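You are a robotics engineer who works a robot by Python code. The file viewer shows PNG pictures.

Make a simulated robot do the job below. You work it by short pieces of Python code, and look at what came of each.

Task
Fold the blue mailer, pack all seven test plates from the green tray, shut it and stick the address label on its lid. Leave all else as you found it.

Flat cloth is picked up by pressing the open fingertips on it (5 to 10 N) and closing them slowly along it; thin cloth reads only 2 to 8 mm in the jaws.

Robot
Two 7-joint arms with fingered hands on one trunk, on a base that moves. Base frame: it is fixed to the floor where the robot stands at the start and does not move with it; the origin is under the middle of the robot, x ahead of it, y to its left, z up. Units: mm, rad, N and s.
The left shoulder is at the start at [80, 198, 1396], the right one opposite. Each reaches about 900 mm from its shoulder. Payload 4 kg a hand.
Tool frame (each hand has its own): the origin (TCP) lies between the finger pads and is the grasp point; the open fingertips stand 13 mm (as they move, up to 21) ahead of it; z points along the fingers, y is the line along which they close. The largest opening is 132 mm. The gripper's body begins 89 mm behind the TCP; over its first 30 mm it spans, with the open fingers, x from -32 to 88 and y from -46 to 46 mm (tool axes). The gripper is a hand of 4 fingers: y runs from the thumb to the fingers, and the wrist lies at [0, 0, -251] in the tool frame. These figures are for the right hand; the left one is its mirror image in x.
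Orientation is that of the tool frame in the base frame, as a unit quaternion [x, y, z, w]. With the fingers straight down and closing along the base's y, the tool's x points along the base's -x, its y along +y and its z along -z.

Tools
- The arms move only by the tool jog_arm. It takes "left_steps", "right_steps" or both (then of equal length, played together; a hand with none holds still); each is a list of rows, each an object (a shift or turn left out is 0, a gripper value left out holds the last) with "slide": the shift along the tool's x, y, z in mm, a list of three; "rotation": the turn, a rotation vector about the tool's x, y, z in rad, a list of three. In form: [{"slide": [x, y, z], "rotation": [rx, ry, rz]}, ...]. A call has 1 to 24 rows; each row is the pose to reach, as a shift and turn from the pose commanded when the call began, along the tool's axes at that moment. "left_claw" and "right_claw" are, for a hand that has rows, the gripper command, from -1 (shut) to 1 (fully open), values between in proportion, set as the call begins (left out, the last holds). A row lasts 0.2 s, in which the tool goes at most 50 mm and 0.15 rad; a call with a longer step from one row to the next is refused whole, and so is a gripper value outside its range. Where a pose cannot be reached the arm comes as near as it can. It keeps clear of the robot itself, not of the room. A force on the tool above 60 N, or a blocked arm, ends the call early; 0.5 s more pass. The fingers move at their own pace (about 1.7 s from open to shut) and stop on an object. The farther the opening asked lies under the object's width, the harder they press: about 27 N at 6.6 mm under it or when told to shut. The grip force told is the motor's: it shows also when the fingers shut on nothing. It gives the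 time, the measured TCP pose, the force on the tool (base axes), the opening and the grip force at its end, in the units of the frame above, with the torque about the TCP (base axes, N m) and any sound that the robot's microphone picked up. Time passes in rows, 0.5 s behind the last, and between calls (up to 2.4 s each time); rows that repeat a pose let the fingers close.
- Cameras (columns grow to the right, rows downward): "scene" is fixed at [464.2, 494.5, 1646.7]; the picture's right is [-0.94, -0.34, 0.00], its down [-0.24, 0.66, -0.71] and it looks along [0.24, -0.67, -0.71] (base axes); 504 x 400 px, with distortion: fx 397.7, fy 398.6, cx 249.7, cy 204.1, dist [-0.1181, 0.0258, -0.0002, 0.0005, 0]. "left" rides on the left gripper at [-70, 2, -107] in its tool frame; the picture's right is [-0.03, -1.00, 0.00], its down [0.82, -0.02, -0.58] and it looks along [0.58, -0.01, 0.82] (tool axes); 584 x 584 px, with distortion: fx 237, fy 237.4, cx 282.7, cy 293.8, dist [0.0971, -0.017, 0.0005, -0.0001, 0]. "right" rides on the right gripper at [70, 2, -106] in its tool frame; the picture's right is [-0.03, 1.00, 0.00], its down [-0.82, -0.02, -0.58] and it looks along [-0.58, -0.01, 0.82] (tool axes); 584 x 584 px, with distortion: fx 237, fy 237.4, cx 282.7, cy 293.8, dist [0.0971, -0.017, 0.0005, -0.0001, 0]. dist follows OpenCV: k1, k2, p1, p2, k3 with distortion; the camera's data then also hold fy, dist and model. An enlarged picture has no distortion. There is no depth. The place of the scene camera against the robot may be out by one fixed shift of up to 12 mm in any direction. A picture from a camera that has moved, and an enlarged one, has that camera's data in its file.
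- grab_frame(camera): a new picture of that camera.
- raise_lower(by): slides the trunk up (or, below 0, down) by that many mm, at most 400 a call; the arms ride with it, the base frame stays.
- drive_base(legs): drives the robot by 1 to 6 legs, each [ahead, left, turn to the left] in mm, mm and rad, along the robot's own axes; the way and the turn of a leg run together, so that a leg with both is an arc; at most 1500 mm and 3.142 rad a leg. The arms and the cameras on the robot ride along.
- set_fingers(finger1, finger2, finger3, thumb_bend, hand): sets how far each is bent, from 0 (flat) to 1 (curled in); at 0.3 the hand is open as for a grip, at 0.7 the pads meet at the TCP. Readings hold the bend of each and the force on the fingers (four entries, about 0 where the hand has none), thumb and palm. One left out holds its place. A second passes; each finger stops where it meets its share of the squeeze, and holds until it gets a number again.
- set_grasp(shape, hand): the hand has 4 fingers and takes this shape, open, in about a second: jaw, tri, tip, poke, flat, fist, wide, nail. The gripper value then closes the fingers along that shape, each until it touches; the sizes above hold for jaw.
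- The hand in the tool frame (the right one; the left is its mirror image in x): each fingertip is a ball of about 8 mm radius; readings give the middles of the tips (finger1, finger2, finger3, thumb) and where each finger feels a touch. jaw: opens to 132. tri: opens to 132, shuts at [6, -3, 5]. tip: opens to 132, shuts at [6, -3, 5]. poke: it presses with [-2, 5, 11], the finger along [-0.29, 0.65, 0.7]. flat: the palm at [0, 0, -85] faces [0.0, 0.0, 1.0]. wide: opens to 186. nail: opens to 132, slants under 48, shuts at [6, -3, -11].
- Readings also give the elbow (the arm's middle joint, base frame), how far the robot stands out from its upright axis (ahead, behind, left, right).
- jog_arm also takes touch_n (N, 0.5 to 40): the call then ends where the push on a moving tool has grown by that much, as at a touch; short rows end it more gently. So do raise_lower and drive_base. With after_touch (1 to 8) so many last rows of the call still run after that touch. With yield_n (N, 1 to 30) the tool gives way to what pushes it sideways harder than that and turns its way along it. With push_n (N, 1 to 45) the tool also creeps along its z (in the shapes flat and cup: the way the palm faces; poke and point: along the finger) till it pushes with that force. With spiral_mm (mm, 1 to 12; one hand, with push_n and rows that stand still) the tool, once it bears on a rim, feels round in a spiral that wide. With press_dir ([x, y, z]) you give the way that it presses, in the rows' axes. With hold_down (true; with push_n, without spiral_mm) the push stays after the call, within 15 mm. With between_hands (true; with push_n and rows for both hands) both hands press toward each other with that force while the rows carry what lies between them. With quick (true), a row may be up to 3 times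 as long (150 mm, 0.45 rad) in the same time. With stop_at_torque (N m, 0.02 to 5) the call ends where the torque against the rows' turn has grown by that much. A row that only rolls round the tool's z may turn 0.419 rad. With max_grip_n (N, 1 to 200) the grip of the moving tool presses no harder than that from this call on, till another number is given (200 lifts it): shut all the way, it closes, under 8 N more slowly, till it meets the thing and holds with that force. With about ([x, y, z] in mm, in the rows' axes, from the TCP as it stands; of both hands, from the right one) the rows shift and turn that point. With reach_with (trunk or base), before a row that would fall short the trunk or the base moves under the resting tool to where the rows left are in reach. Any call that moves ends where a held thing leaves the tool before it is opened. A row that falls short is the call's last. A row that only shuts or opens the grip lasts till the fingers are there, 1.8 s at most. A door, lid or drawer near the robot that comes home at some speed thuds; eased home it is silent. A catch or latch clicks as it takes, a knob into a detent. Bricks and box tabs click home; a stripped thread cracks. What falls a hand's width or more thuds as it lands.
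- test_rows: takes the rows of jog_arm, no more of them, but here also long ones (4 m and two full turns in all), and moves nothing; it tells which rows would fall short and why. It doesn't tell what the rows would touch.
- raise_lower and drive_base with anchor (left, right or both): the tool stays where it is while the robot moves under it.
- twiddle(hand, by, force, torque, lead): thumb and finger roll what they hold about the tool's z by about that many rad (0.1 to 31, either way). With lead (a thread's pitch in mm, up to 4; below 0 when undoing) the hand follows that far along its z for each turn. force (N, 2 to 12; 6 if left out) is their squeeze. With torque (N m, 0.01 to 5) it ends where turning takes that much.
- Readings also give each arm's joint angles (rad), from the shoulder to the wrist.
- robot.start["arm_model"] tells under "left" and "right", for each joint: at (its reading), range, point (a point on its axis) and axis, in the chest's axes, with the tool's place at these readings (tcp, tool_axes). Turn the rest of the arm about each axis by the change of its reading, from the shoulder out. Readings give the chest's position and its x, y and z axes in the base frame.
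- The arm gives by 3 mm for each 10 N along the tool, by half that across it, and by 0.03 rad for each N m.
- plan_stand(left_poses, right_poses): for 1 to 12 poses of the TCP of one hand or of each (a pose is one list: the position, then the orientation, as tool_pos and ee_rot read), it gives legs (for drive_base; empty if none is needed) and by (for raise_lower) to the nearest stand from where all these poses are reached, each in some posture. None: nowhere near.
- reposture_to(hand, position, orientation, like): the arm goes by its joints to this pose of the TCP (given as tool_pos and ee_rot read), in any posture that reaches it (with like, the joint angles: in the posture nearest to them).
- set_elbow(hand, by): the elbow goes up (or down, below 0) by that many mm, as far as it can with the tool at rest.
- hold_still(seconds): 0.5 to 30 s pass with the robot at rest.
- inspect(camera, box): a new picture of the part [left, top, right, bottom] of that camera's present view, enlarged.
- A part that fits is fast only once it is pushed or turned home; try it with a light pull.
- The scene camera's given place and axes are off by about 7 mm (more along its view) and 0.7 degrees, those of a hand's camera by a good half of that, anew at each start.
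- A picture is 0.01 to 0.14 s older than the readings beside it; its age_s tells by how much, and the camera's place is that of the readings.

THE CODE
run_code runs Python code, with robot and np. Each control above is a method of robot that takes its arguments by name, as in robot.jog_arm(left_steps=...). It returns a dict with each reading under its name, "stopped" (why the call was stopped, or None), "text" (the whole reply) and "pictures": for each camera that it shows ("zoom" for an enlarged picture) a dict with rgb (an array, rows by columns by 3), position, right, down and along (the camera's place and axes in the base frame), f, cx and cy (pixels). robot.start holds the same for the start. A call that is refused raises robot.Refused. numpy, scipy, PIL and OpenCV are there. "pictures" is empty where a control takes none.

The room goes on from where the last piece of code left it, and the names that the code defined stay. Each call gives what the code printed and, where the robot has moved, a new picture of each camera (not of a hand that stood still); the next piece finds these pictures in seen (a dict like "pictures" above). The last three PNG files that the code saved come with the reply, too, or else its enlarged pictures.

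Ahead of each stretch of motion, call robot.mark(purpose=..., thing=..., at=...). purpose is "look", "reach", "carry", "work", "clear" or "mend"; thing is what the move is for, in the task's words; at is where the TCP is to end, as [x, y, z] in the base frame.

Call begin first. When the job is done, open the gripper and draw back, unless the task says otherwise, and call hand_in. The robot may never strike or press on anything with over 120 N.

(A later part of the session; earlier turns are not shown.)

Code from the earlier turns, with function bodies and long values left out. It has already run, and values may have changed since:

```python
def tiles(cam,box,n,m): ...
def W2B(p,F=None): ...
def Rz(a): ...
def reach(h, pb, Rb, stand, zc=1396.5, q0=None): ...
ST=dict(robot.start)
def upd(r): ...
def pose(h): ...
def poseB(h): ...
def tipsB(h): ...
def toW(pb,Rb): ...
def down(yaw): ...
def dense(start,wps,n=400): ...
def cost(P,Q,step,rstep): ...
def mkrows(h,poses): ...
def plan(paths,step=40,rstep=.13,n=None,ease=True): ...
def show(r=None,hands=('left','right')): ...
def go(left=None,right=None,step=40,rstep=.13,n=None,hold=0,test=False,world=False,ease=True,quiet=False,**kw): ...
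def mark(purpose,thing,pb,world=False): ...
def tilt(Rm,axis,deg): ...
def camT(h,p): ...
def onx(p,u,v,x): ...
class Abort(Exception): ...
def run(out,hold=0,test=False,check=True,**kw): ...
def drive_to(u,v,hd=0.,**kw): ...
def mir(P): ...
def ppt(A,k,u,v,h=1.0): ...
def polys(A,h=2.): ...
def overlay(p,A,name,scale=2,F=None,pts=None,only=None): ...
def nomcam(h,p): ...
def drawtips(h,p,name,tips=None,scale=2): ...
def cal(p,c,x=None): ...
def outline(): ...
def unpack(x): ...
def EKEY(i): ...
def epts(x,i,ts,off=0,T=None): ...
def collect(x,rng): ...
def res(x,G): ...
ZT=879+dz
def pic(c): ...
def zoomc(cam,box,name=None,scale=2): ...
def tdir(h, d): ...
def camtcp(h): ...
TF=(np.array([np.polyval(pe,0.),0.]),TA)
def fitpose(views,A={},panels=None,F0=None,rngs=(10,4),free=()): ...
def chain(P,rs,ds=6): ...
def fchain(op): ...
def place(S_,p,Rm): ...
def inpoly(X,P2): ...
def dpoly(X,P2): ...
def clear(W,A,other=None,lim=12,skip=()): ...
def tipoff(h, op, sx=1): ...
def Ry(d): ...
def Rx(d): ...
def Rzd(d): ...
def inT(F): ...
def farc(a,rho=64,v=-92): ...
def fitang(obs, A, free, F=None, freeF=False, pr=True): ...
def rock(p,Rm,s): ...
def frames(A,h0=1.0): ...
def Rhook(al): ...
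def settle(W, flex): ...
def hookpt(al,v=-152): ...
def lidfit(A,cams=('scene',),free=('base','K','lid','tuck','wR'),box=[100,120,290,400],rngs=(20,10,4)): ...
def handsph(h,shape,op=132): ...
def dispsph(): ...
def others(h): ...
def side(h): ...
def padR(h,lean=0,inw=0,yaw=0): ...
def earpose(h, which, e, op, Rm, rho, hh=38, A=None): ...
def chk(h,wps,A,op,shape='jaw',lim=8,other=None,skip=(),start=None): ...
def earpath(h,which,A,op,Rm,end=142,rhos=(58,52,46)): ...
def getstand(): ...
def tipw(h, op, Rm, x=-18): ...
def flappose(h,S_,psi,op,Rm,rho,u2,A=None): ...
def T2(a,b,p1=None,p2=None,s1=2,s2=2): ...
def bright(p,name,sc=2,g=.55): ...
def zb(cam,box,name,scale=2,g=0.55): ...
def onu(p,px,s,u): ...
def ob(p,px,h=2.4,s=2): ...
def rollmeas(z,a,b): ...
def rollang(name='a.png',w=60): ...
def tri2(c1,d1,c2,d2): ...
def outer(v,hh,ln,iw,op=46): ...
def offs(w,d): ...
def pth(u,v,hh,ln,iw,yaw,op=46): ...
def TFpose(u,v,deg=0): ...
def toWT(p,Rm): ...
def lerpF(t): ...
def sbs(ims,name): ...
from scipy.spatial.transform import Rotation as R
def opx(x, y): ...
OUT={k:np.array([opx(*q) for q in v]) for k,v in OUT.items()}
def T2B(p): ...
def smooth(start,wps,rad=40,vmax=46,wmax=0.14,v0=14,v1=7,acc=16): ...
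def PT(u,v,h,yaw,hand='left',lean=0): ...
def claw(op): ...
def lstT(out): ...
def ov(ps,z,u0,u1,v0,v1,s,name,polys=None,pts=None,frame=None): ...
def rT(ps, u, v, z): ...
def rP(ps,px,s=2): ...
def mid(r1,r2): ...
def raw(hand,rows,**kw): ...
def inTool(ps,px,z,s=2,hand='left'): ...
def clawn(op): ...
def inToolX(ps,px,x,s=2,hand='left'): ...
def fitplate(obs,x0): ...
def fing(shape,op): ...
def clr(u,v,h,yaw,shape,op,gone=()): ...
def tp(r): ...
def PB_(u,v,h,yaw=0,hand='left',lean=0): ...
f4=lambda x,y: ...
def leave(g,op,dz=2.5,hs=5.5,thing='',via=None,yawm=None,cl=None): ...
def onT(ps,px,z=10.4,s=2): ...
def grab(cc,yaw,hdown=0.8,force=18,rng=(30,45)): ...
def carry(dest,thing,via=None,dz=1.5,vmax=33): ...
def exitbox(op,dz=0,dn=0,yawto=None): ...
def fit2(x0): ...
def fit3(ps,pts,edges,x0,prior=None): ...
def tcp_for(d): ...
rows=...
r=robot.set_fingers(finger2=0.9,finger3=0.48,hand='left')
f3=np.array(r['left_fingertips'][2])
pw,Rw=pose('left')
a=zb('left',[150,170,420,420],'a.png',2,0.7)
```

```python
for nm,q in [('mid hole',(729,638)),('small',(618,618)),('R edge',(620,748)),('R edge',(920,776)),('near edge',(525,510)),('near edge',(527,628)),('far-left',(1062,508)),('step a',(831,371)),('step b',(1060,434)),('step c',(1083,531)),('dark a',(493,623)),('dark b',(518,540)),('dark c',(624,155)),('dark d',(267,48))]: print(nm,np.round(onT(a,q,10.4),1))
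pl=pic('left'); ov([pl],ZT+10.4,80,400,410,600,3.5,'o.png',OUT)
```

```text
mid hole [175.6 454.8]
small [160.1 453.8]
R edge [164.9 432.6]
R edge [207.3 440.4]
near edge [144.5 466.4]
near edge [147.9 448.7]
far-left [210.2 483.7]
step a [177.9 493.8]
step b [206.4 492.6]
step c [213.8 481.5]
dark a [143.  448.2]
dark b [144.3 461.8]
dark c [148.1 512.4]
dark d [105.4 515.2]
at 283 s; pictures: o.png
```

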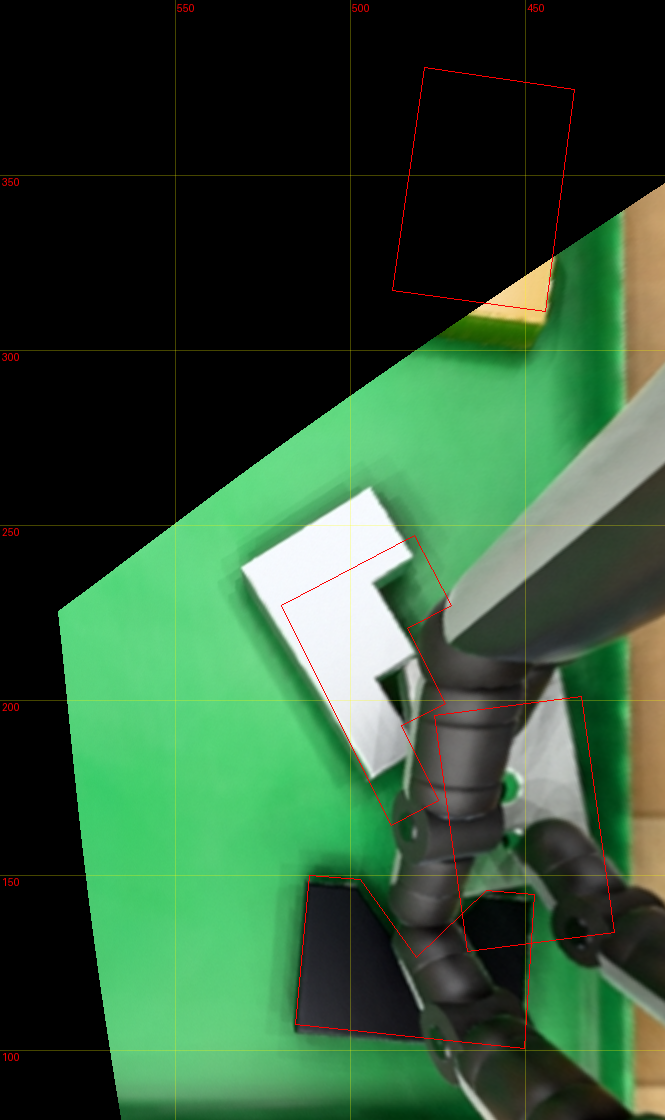

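```python
f3=np.array([17.7,-42.2,5.0])
RH=R.from_euler('zyx',[9.3,7,0],degrees=True).as_matrix()@R.from_euler('x',5,degrees=True).as_matrix()@padR('left',0,0,-90)
def HK(u,v,h,Rt=None):
    Rt=RH if Rt is None else Rt
    return toWT(np.array([u,v,h],float)-Rt@f3,Rt)
def hookpos(): 
    pw,Rw=pose('left'); return W2B(pw+Rw@np.array(ST['left_fingertips'][2]),TF)
wps=[HK(198.3,458.8,13.8),HK(222,451,13.8),HK(288,450,13.8),HK(292,530,13.8),HK(262,580,13.8),HK(205,588,13.8)]
out=[HK(197.5,459.3,15.5)]+smooth(HK(198.3,458.8,13.8),wps[1:],rad=[10,30,25,28],vmax=17,v0=5,v1=6,acc=6)
out.insert(1,wps[0]); lstT(out)
mark('mend','test plate (three holes)',T2B(W2B(wps[-1][0],TF)))
r=run({'left':out}); show(r,('left',)); tp(r); print(hookpos())
pl=pic('left'); bright(pl,'l.png')
```

```text
21 [(154, 469, 27), (155, 469, 26), (160, 467, 26), (171, 464, 26), (186, 461, 26), (203, 461, 26), (219, 461, 26), (235, 466, 26), (244, 479, 26), (246, 496, 26), (247, 512, 26), (247, 529, 26), (244, 545, 26), (237, 560, 26), (228, 574, 26), (215, 585, 26), (200, 592, 26), (186, 595, 26), (174, 596, 26), (166, 598, 26), (162, 598, 26)]
stopped: None | t 288.0
  > left joints allow a turn about the tool's z of: [1.92, -4.363]
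left B [  0.9 417.5  24.7] z [-0.14  0.09 -0.99] y [-0.97 -0.19  0.12] F [ 0.5 -0.2  0.1] open 0.1 ff [0.0, 0.0, 0.6, 0.2, 0.0, 0.0] q [ 0.48 -0.07  0.78  1.    2.19  2.25 -1.15]
  open 0.1 gf 0.0 h 24.7 tips [[-17.8, 13.3, 1.2], [17.5, -4.1, -0.7], [17.7, -41.0, 4.5], [-17.3, 3.5, -2.1]] touch [None, None, [18.5, -35.3, 7.6], None] ff [0.0, 0.0, 0.6, 0.2, 0.0, 0.0] mean None
[201.90026574 588.84138138  13.35461444]
at 288 s; pictures: scene, left, l.png
```

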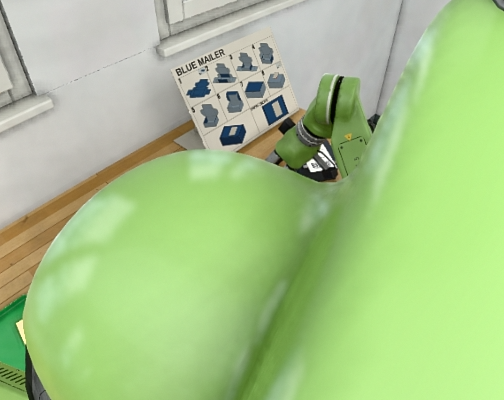

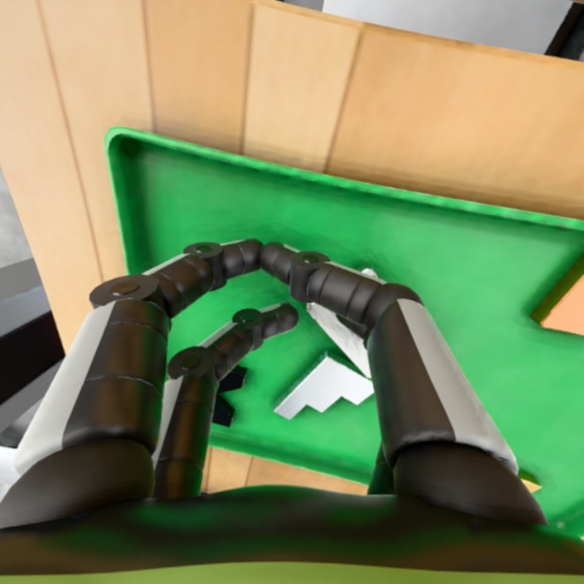

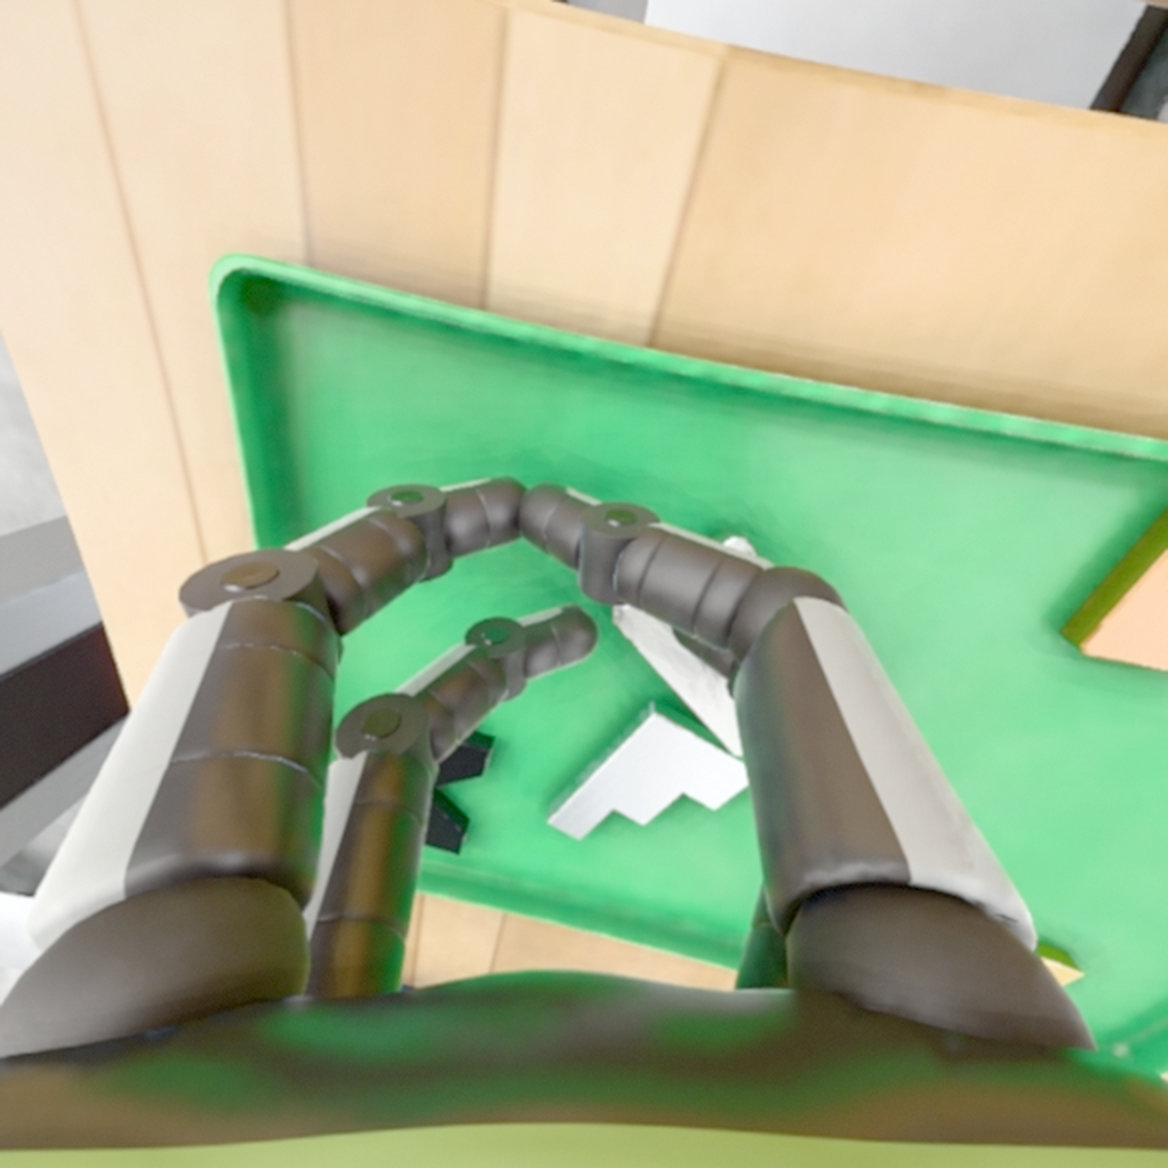

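```python
PL9=[pic('left')]+[cal(t,'left') for t in tiles('left',[200,240,420,440],1,1)]+[cal(t,'left') for t in tiles('left',[480,230,584,340],1,1)]+[cal(t,'left') for t in tiles('left',[480,440,584,550],1,1)]
ov(PL9,ZT+10.4,70,400,410,670,3.3,'o.png',OUT,[(hookpos()[:2],8)])
```

```text
at 288 s; pictures: o.png
```

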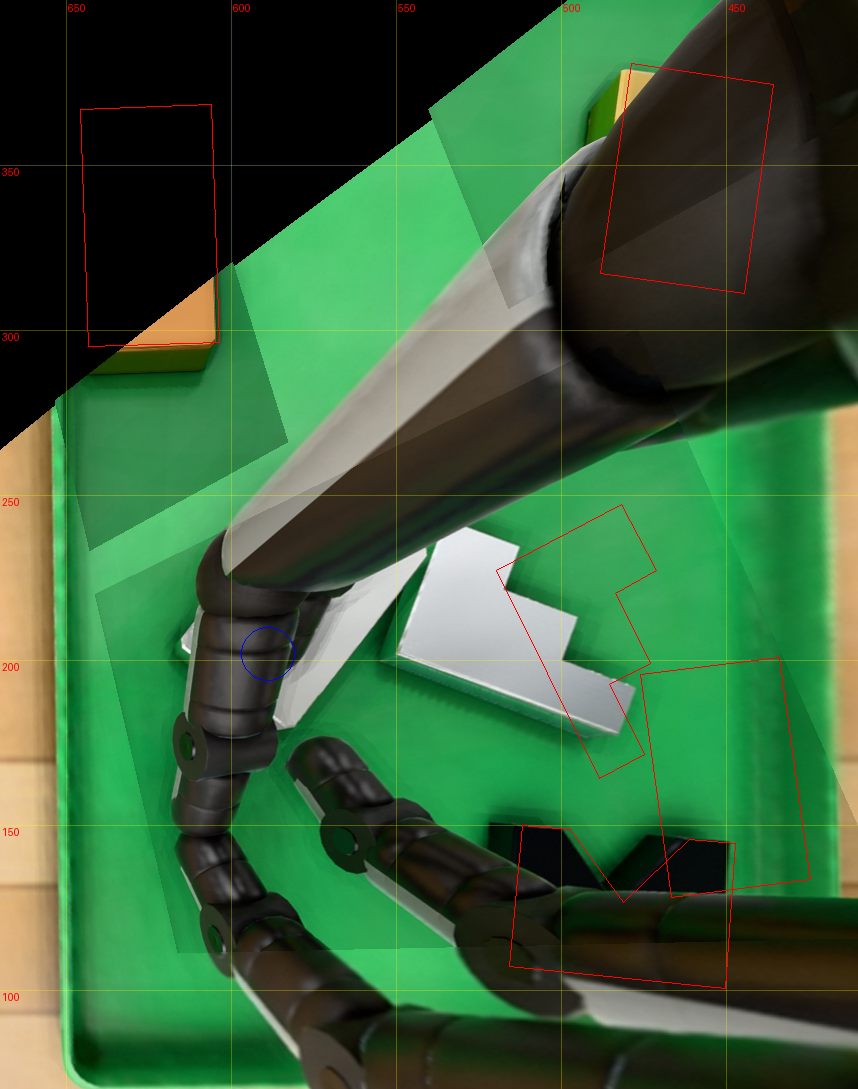

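```python
o1=smooth(pose('left'),[HK(141,588,14)],vmax=20,v0=8,v1=8,acc=9)
o2=smooth(HK(141,588,14),[HK(146,588,36),HK(331,624.3,36),HK(331,624.3,14.6)],rad=[10,12],vmax=46,v0=14,v1=5,acc=18)
lstT(o1+o2)
mark('work','test plate (slotted): slide off the rim',T2B(W2B(HK(331,590,14.6)[0],TF)))
r=run({'left':o1+o2}); show(r,('left',)); tp(r); hp=hookpos(); print(hp)
if r['stopped'] is None and hp[2]<17.5 and abs(hp[1]-624.3)<3.5:
    o3=[HK(331,v,14.6) for v in (620,612,602,594,590)]+[HK(333,590,24),HK(337,588,38)]
    o3=offs(o3,np.array([0,0,hp[2]-14.6]))
    r=run({'left':o3}); show(r,('left',)); tp(r); print(hookpos())
pl=pic('left'); bright(pl,'l.png')
ov([pl],ZT+10.4,70,440,410,670,3,'o.png',OUT,[(hookpos()[:2],8)])
```

```text
13 [(151, 599, 25), (134, 599, 25), (116, 598, 26), (104, 598, 26), (98, 598, 26), (101, 598, 41), (129, 603, 48), (173, 612, 48), (216, 620, 48), (253, 628, 48), (280, 633, 47), (288, 634, 34), (288, 634, 26)]
stopped: None | t 291.0
  > left joints allow a turn about the tool's z of: [2.269, -3.84]
left B [129.2 457.5  26.6] z [-0.13  0.08 -0.99] y [-0.98 -0.18  0.12] F [0.4 1.1 0.5] open 0.1 ff [0.0, 0.0, 1.7, 0.1, 0.1, 0.0] q [ 0.43  0.67  0.27  0.55  2.39  1.92 -0.89]
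  open 0.1 gf 1.1 h 26.6 tips [[-17.8, 13.3, 1.2], [17.5, -4.1, -0.7], [17.9, -40.2, 4.5], [-17.3, 3.5, -2.1]] touch [None, None, [24.1, -39.7, 9.7], None] ff [0.0, 0.0, 1.7, 0.1, 0.1, 0.0] mean None
[330.21284931 625.3713075   15.60957075]
stopped: None | t 293.0
  > left joints allow a turn about the tool's z of: [2.269, -4.014]
left B [135.1 417.6  51.3] z [-0.14  0.09 -0.99] y [-0.98 -0.18  0.12] F [0.1 0.9 0. ] open 0.1 ff [0.0, 0.0, 0.0, 0.0, 0.1, 0.1] q [ 0.36  0.55  0.42  0.63  2.3   2.09 -0.92]
  open 0.1 gf 0.0 h 51.3 tips [[-17.8, 13.3, 1.2], [17.5, -4.1, -0.7], [17.9, -40.2, 4.5], [-17.3, 3.5, -2.1]] touch None ff [0.0, 0.0, 0.0, 0.0, 0.1, 0.1] mean None
[335.2510148  585.63179164  40.02470846]
at 293 s; pictures: scene, left, l.png, o.png
```

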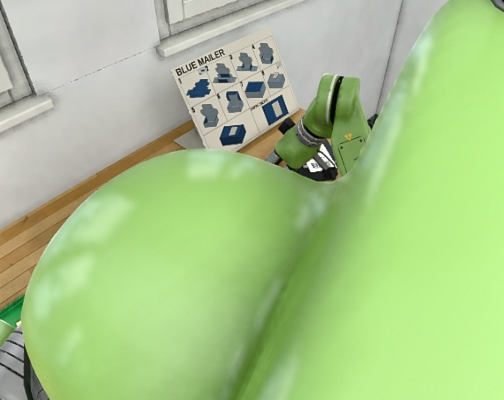

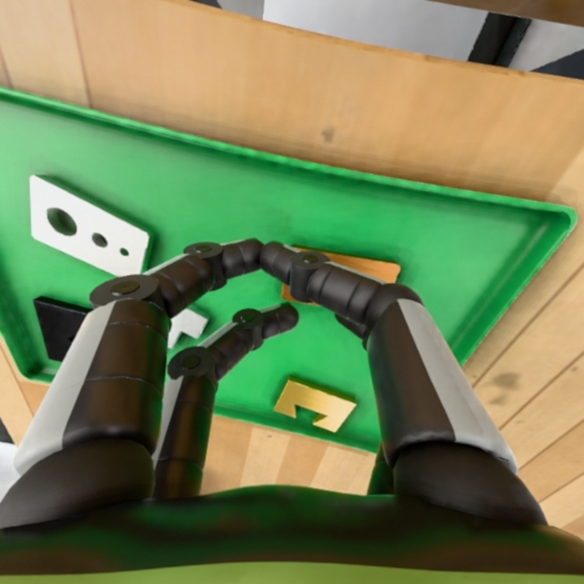

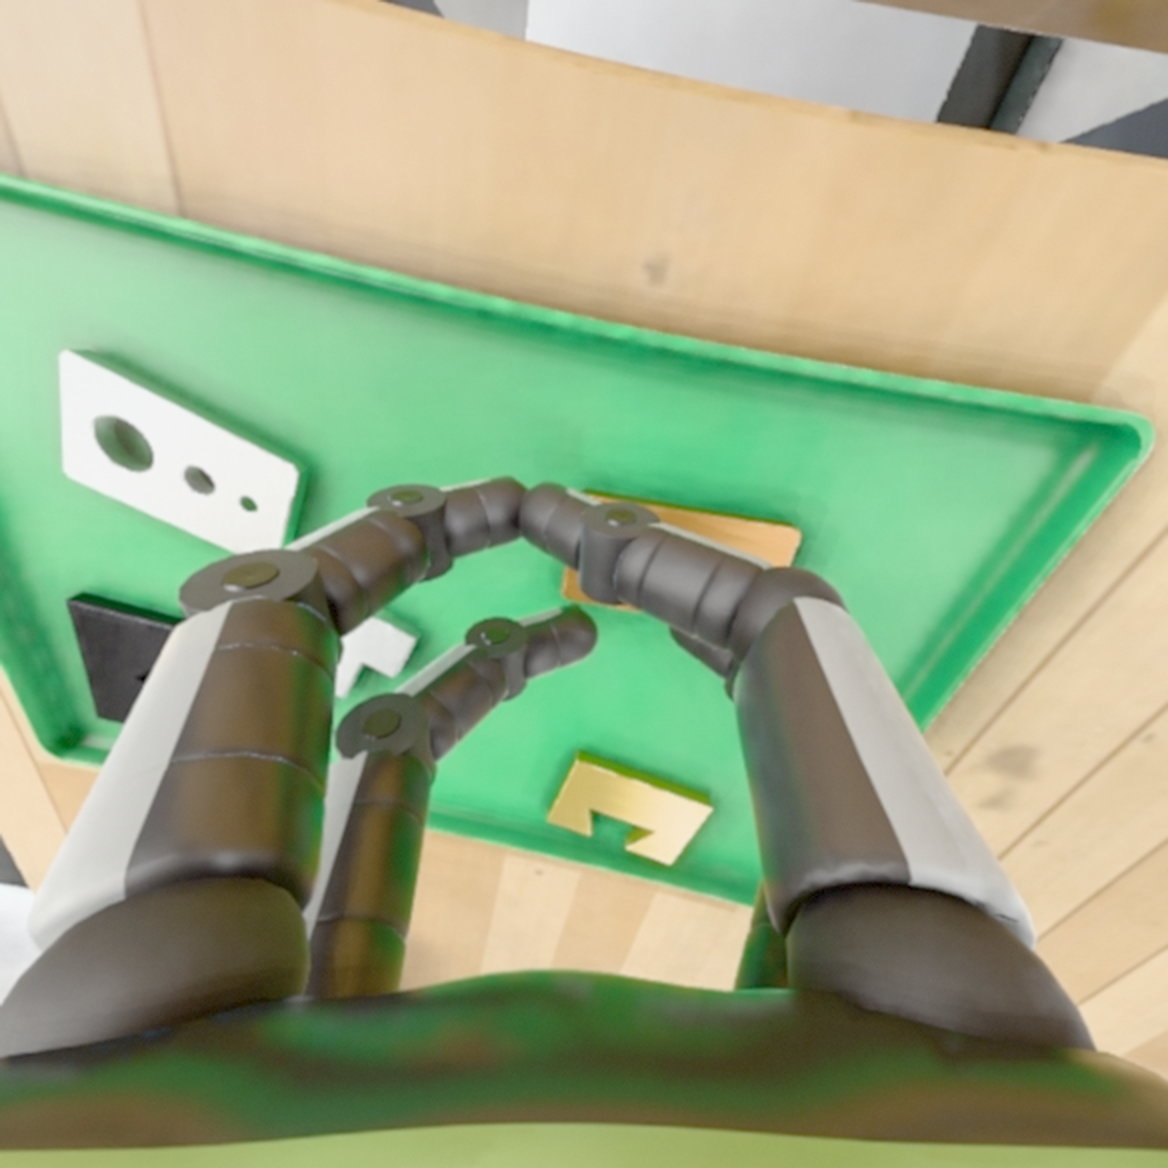

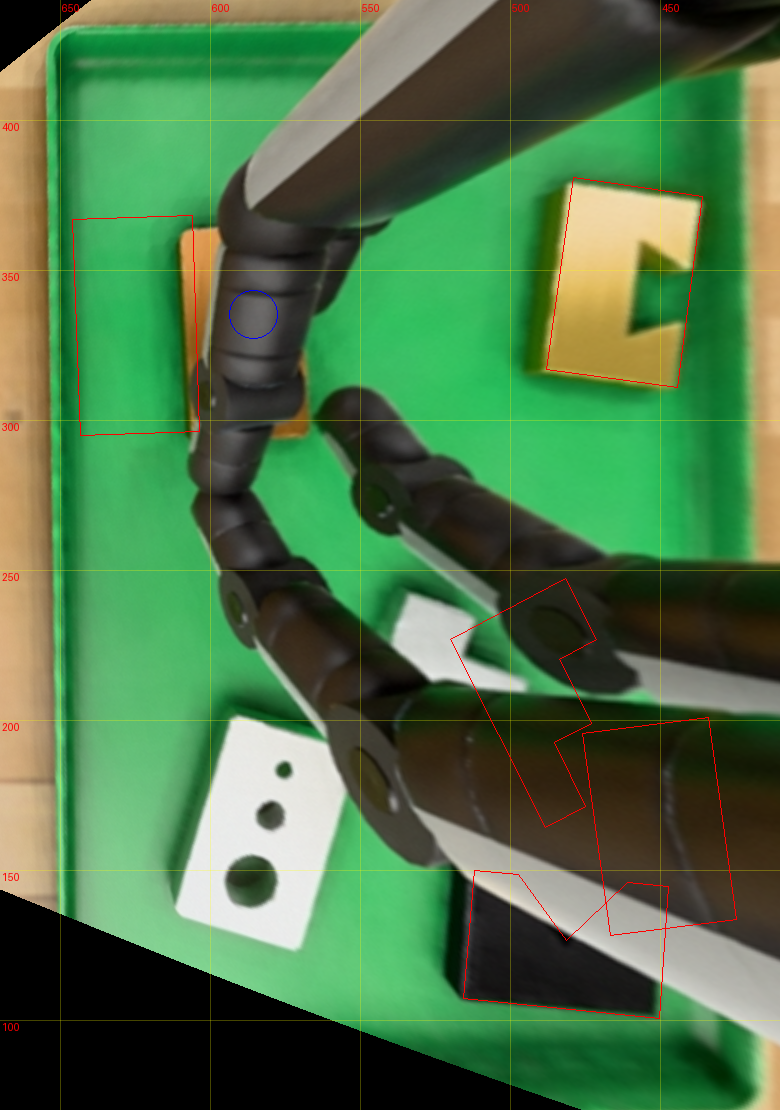

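```python
f3=np.array([17.8,-40.8,4.6])
o1=smooth(pose('left'),[HK(343,448,38),HK(342.5,448,14.2)],rad=[14],v0=16,v1=5,acc=18)
mark('work','test plate (brass): slide off the rim',T2B(W2B(HK(346,484,14.2)[0],TF)))
r=run({'left':o1}); show(r,('left',)); tp(r); hp=hookpos(); print(hp)
if r['stopped'] is None and hp[2]<16.5:
    o3=[HK(u,v,14.2) for u,v in ((343,453),(344,462),(345,473),(346,482),(346,485))]+[HK(347,482,24),HK(351,482,48)]
    r=run({'left':o3}); show(r,('left',)); tp(r); print(hookpos())
    mark('reach','test plate (brass)',T2B([346,496,1.5]))
    out=smooth(pose('left'),[PT(346,496,55,-8)],v0=20,v1=12); lstT(out)
    r=run({'left':out},left_claw=clawn(48)); show(r,('left',)); tp(r); print(r['left_shape'])
pl=pic('left'); bright(pl,'l.png')
PL10=[pl]+[cal(t,'left') for t in tiles('left',[120,0,500,330],2,2)]
ov(PL10,ZT+10.4,170,440,410,670,4,'o.png',OUT)
```

```text
stopped: None | t 294.9
  > left joints allow a turn about the tool's z of: [2.443, -3.665]
left B [142.9 279.8  25.1] z [-0.14  0.08 -0.99] y [-0.98 -0.18  0.13] F [-0.2 -0.3 -0.4] open 0.1 ff [0.0, 0.0, 0.0, 0.1, 0.1, 0.0] q [ 0.11  0.42  0.44  0.73  2.3   2.14 -0.7 ]
  open 0.1 gf 0.0 h 25.1 tips [[-17.8, 13.3, 1.2], [17.5, -4.1, -0.7], [17.9, -40.2, 4.5], [-17.3, 3.5, -2.1]] touch None ff [0.0, 0.0, 0.0, 0.1, 0.1, 0.0] mean None
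[340.04421709 447.45621536  13.64821904]
stopped: None | t 296.8
  > left joints allow a turn about the tool's z of: [2.269, -3.84]
left B [155.1 312.7  59. ] z [-0.13  0.08 -0.99] y [-0.98 -0.18  0.12] F [ 0.1 -0.4 -0.8] open 0.1 ff [0.0, 0.0, 0.1, 0.0, 0.0, 0.0] q [ 0.17  0.47  0.48  0.7   2.25  2.2  -0.8 ]
  open 0.1 gf 0.1 h 59.0 tips [[-17.8, 13.3, 1.2], [17.5, -4.1, -0.7], [17.9, -40.2, 4.5], [-17.3, 3.5, -2.1]] touch None ff [0.0, 0.0, 0.1, 0.0, 0.0, 0.0] mean None
[353.11374911 480.11418657  47.94853873]
12 [(313, 491, 59), (316, 491, 59), (319, 492, 58), (323, 493, 58), (327, 493, 57), (331, 494, 57), (334, 494, 56), (338, 495, 56), (341, 495, 56), (344, 496, 55), (345, 496, 55), (346, 496, 55)]
stopped: None | t 299.7
  > left joints allow a turn about the tool's z of: [3.665, -2.443]
left B [188.1 317.7  55.3] z [ 0.  0. -1.] y [-0.12 -0.99 -0.  ] F [-0.5 -0.4  0. ] open 48.7 ff [0.0, 0.1, 0.0, 0.1, 0.0, 0.1] q [0.22 0.57 0.26 0.86 2.44 2.07 0.51]
  open 48.7 gf 0.1 h 55.3 tips [[-18.1, 32.7, -11.3], [17.4, 31.8, -9.9], [18.5, -32.1, -10.1], [-17.5, -31.4, -10.3]] touch None ff [0.0, 0.1, 0.0, 0.1, 0.0, 0.1] mean None
nail
at 300 s; pictures: scene, left, l.png, o.png
```

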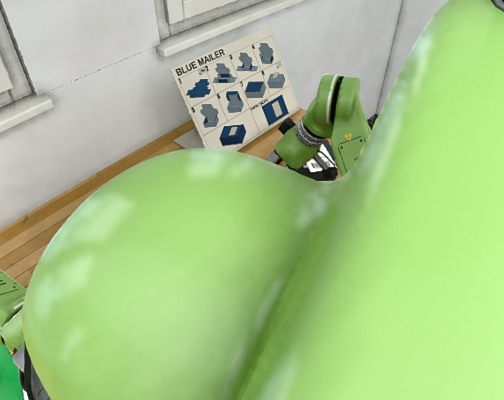

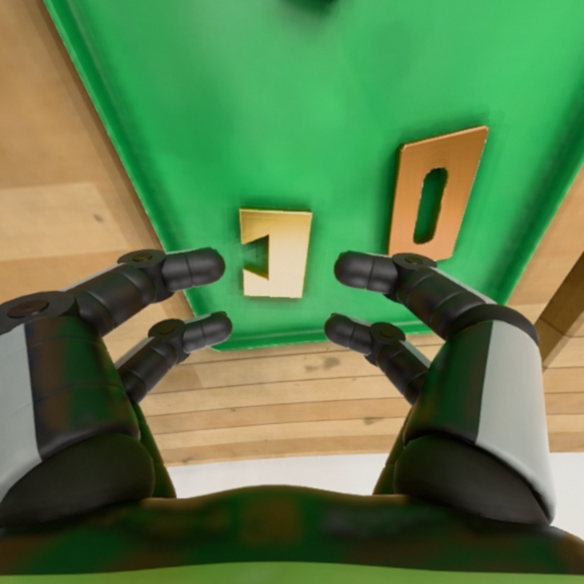

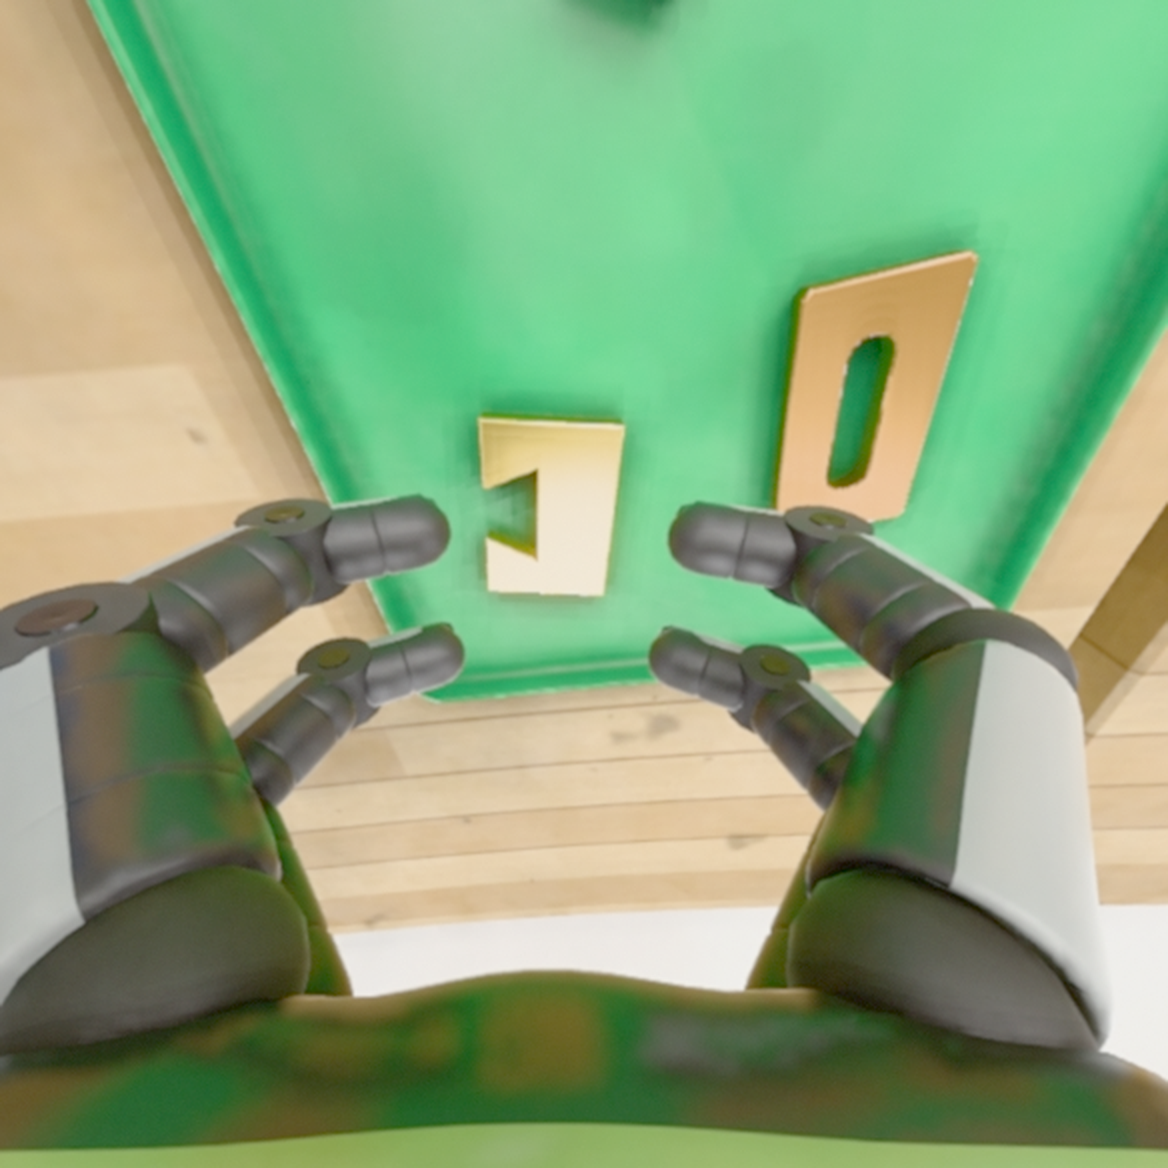

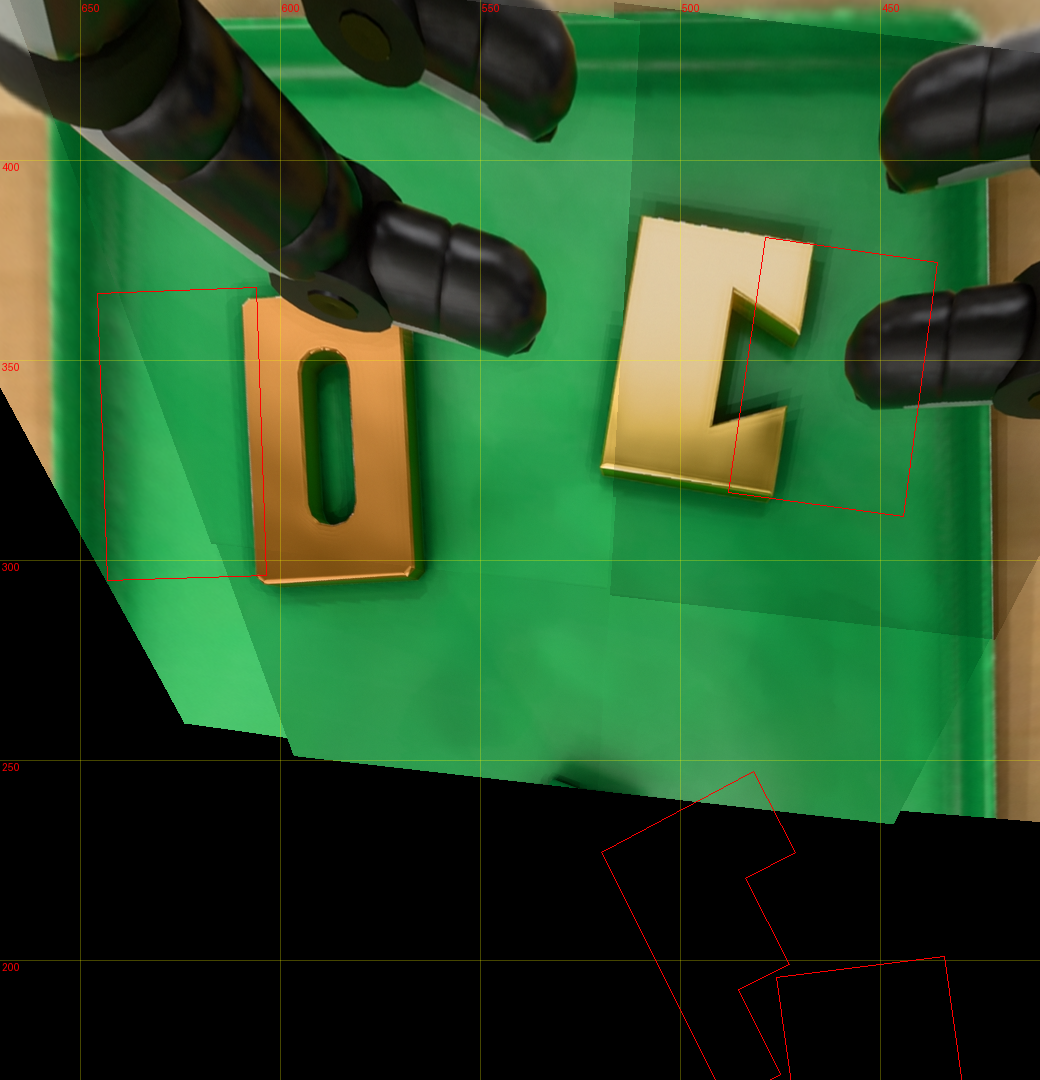

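```python
f5=lambda x,y:(440-y/4,670-x/4)
OUT['brass']=np.array([f5(*q) for q in [(641,216),(814,243),(773,496),(600,468)]])
OUT['slot']=np.array([f5(*q) for q in [(243,298),(399,291),(415,577),(258,584)]])
g=(*OUT['brass'].mean(0),-9.2)
out=smooth(pose('left'),[PT(g[0],g[1],30,g[2]),PT(g[0],g[1],6,g[2])],rad=12,v0=12,v1=6)
r=run({'left':out}); print(np.round(W2B(pose('left')[0],TF),1),r['left_force'])
a0=zb('left',[150,150,420,420],'a0.png',2,0.7)
if np.linalg.norm(r['left_force'])<2 and grab(g[:2],g[2],rng=(33,44)):
    r=carry((-6,-36,8.4,0),'test plate (brass)',via=[PT(215,490,62,-6)],dz=3)
    a=zb('left',[120,120,460,460],'a.png',2,0.6)
```

```text
[351.1 494.1   6.9] [0.2, -0.3, 0.4]
[353.  493.1   1.6] [-0.1, 0.5, 3.2]
  open 48.4 gf 0.1 h 1.6 tips [[-18.1, 32.7, -11.3], [18.1, 31.7, -11.1], [18.3, -32.1, -11.2], [-17.5, -31.4, -10.3]] touch [None, [19.1, 28.0, -1.9], [18.7, -28.1, -2.2], None] ff [0.1, 1.1, 1.4, 0.0, 0.1, 0.0] mean None
  open 39.0 gf 18.4 h 1.8 tips [[-17.7, 27.5, -11.5], [18.0, 26.1, -12.0], [17.7, -25.7, -12.2], [-17.3, -26.5, -10.4]] touch [[-17.7, 22.6, -10.2], [18.8, 22.8, -10.5], [18.1, -21.7, -10.7], [-17.9, -22.2, -9.3]] ff [14.6, 14.5, 13.6, 0.0, 15.5, 0.1] mean [-0.15, -0.44, 4.47]
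grip ok True
22 [(351, 493, 14), (350, 493, 33), (331, 493, 54), (299, 492, 58), (266, 490, 61), (235, 482, 66), (208, 465, 72), (187, 442, 81), (172, 415, 89), (160, 385, 95), (152, 354, 100), (147, 322, 102), (146, 289, 102), (146, 256, 102), (145, 224, 102), (144, 191, 102), (144, 159, 98), (143, 146, 73), (143, 146, 48), (143, 146, 29), (143, 146, 17), (143, 146, 11)]
stopped: None | t 308.4
  > left joints allow a turn about the tool's z of: [4.538, -1.571]
left B [ -7.5 -36.7  12.5] z [ 0.01  0.   -1.  ] y [-0. -1. -0.] F [-1.4  0.6  7.2] open 37.5 ff [15.1, 13.1, 13.8, 0.0, 17.1, 0.0] q [-0.61  0.09  0.22  1.52  2.3   2.29  1.32]
  open 37.5 gf 17.7 h 12.5 tips [[-18.3, 27.1, -10.9], [18.0, 26.9, -11.5], [17.7, -25.7, -12.2], [-17.3, -26.5, -10.4]] touch [[-18.3, 21.8, -7.4], [20.0, 21.7, -6.7], [18.6, -21.9, -5.1], [-13.9, -21.9, -4.6]] ff [15.1, 13.1, 13.8, 0.0, 17.1, 0.0] mean None
at 308 s; pictures: scene, left, a0.png, a.png
```

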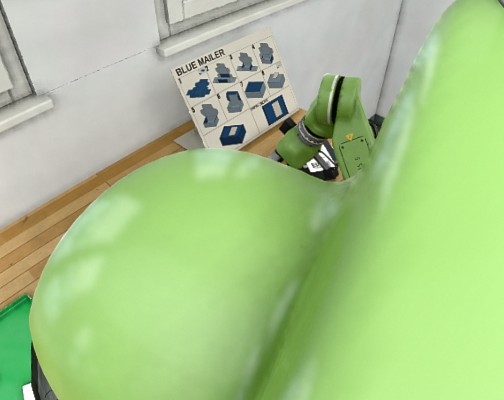

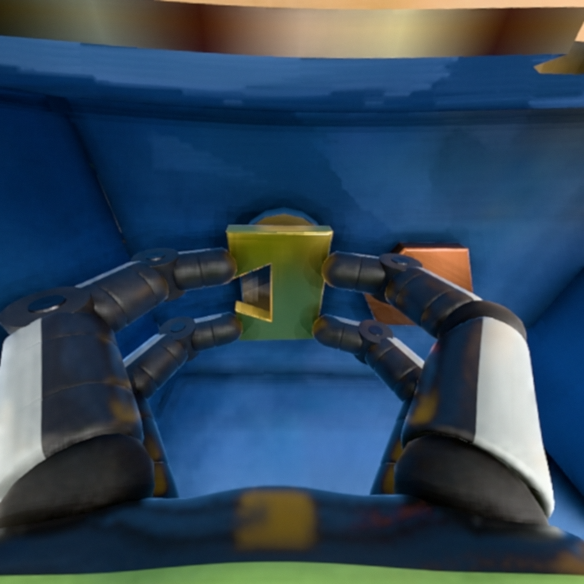

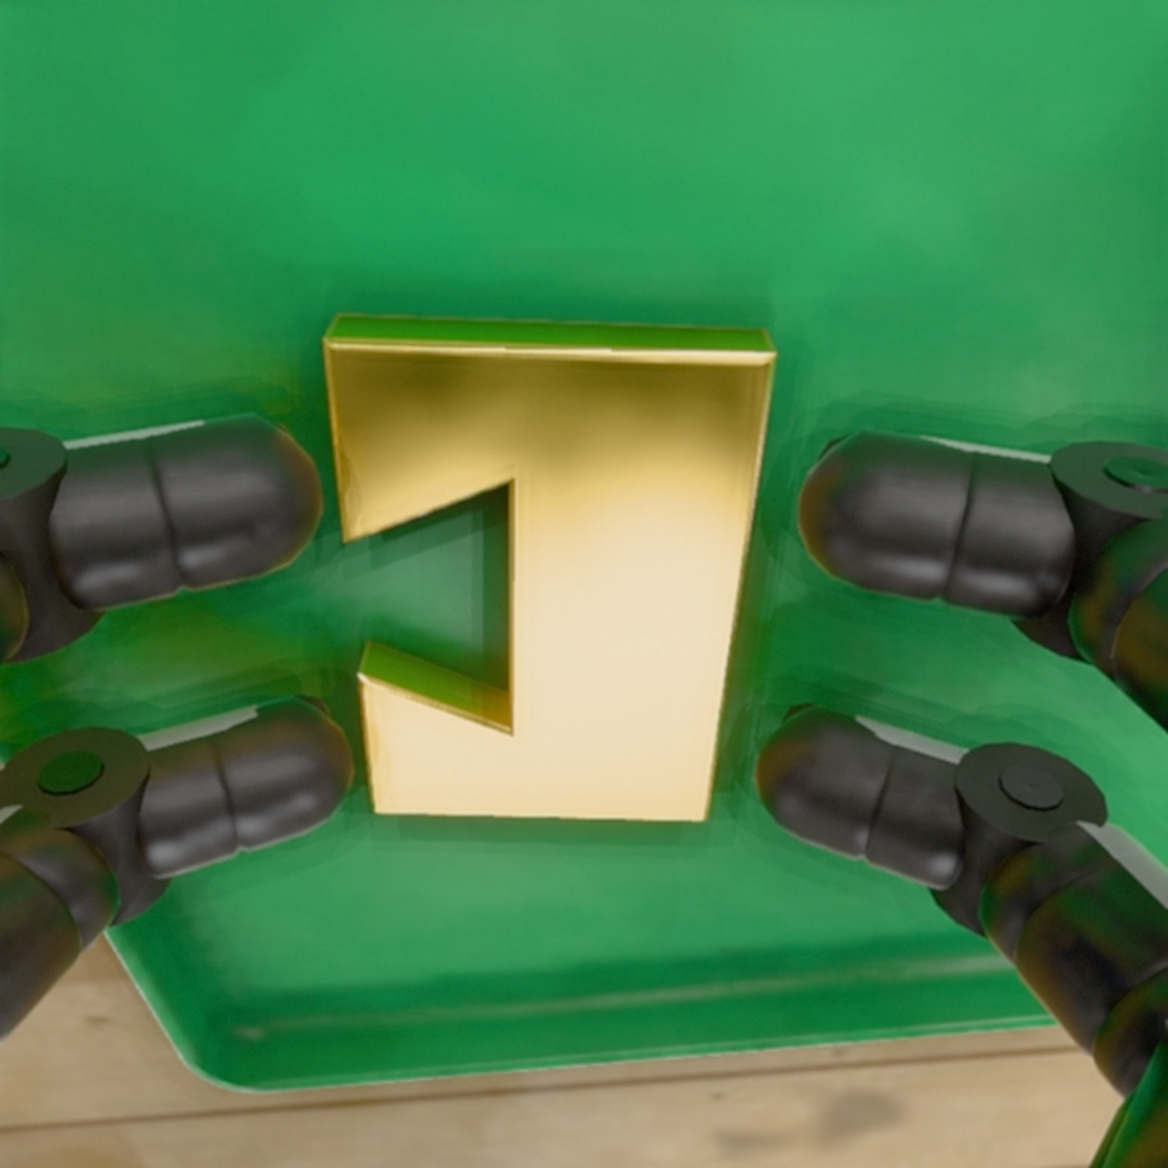

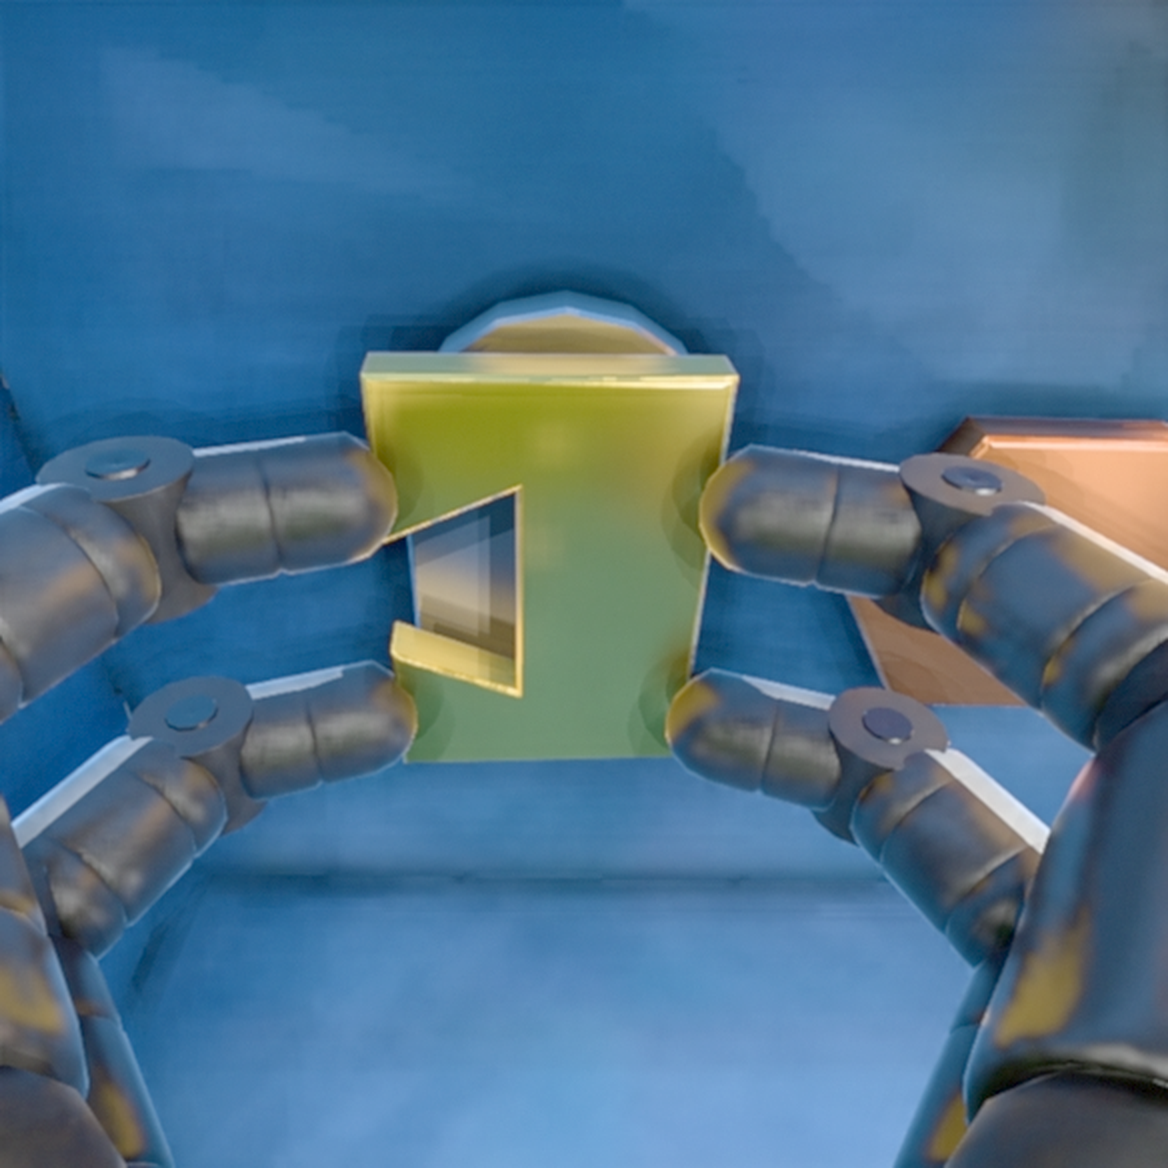

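```python
del OUT['brass']
g=(*OUT['slot'].mean(0),3.0); print(g)
r=leave(g,46,dz=4,thing='test plate (slotted)',via=[PT(235,520,85,2)])
a0=zb('left',[150,150,420,420],'a0.png',2,0.7)
```

```text
(np.float64(330.625), np.float64(587.8125), 3.0)
19 [(142, 145, 17), (142, 145, 29), (142, 145, 56), (142, 147, 96), (143, 187, 107), (144, 231, 107), (145, 275, 107), (147, 319, 107), (152, 363, 106), (164, 405, 104), (183, 445, 100), (208, 481, 95), (236, 514, 88), (268, 543, 81), (302, 567, 73), (325, 584, 57), (331, 588, 33), (331, 588, 17), (331, 588, 10)]
stopped: None | t 312.5
  > left joints allow a turn about the tool's z of: [3.665, -2.269]
left B [173.5 411.2   6. ] z [-0.01 -0.   -1.  ] y [ 0.07 -1.    0.  ] F [-0.9  0.5 -0.2] open 47.3 ff [0.0, 0.0, 0.1, 0.0, 0.1, 0.0] q [ 0.38  0.79 -0.    0.68  2.59  1.78  0.69]
[332. 589.   6.] [[-17.8, 31.5, -10.7], [17.0, 30.9, -10.7], [17.7, -31.0, -10.6], [-17.7, -31.9, -10.9]]
at 313 s; pictures: scene, left, a0.png
```

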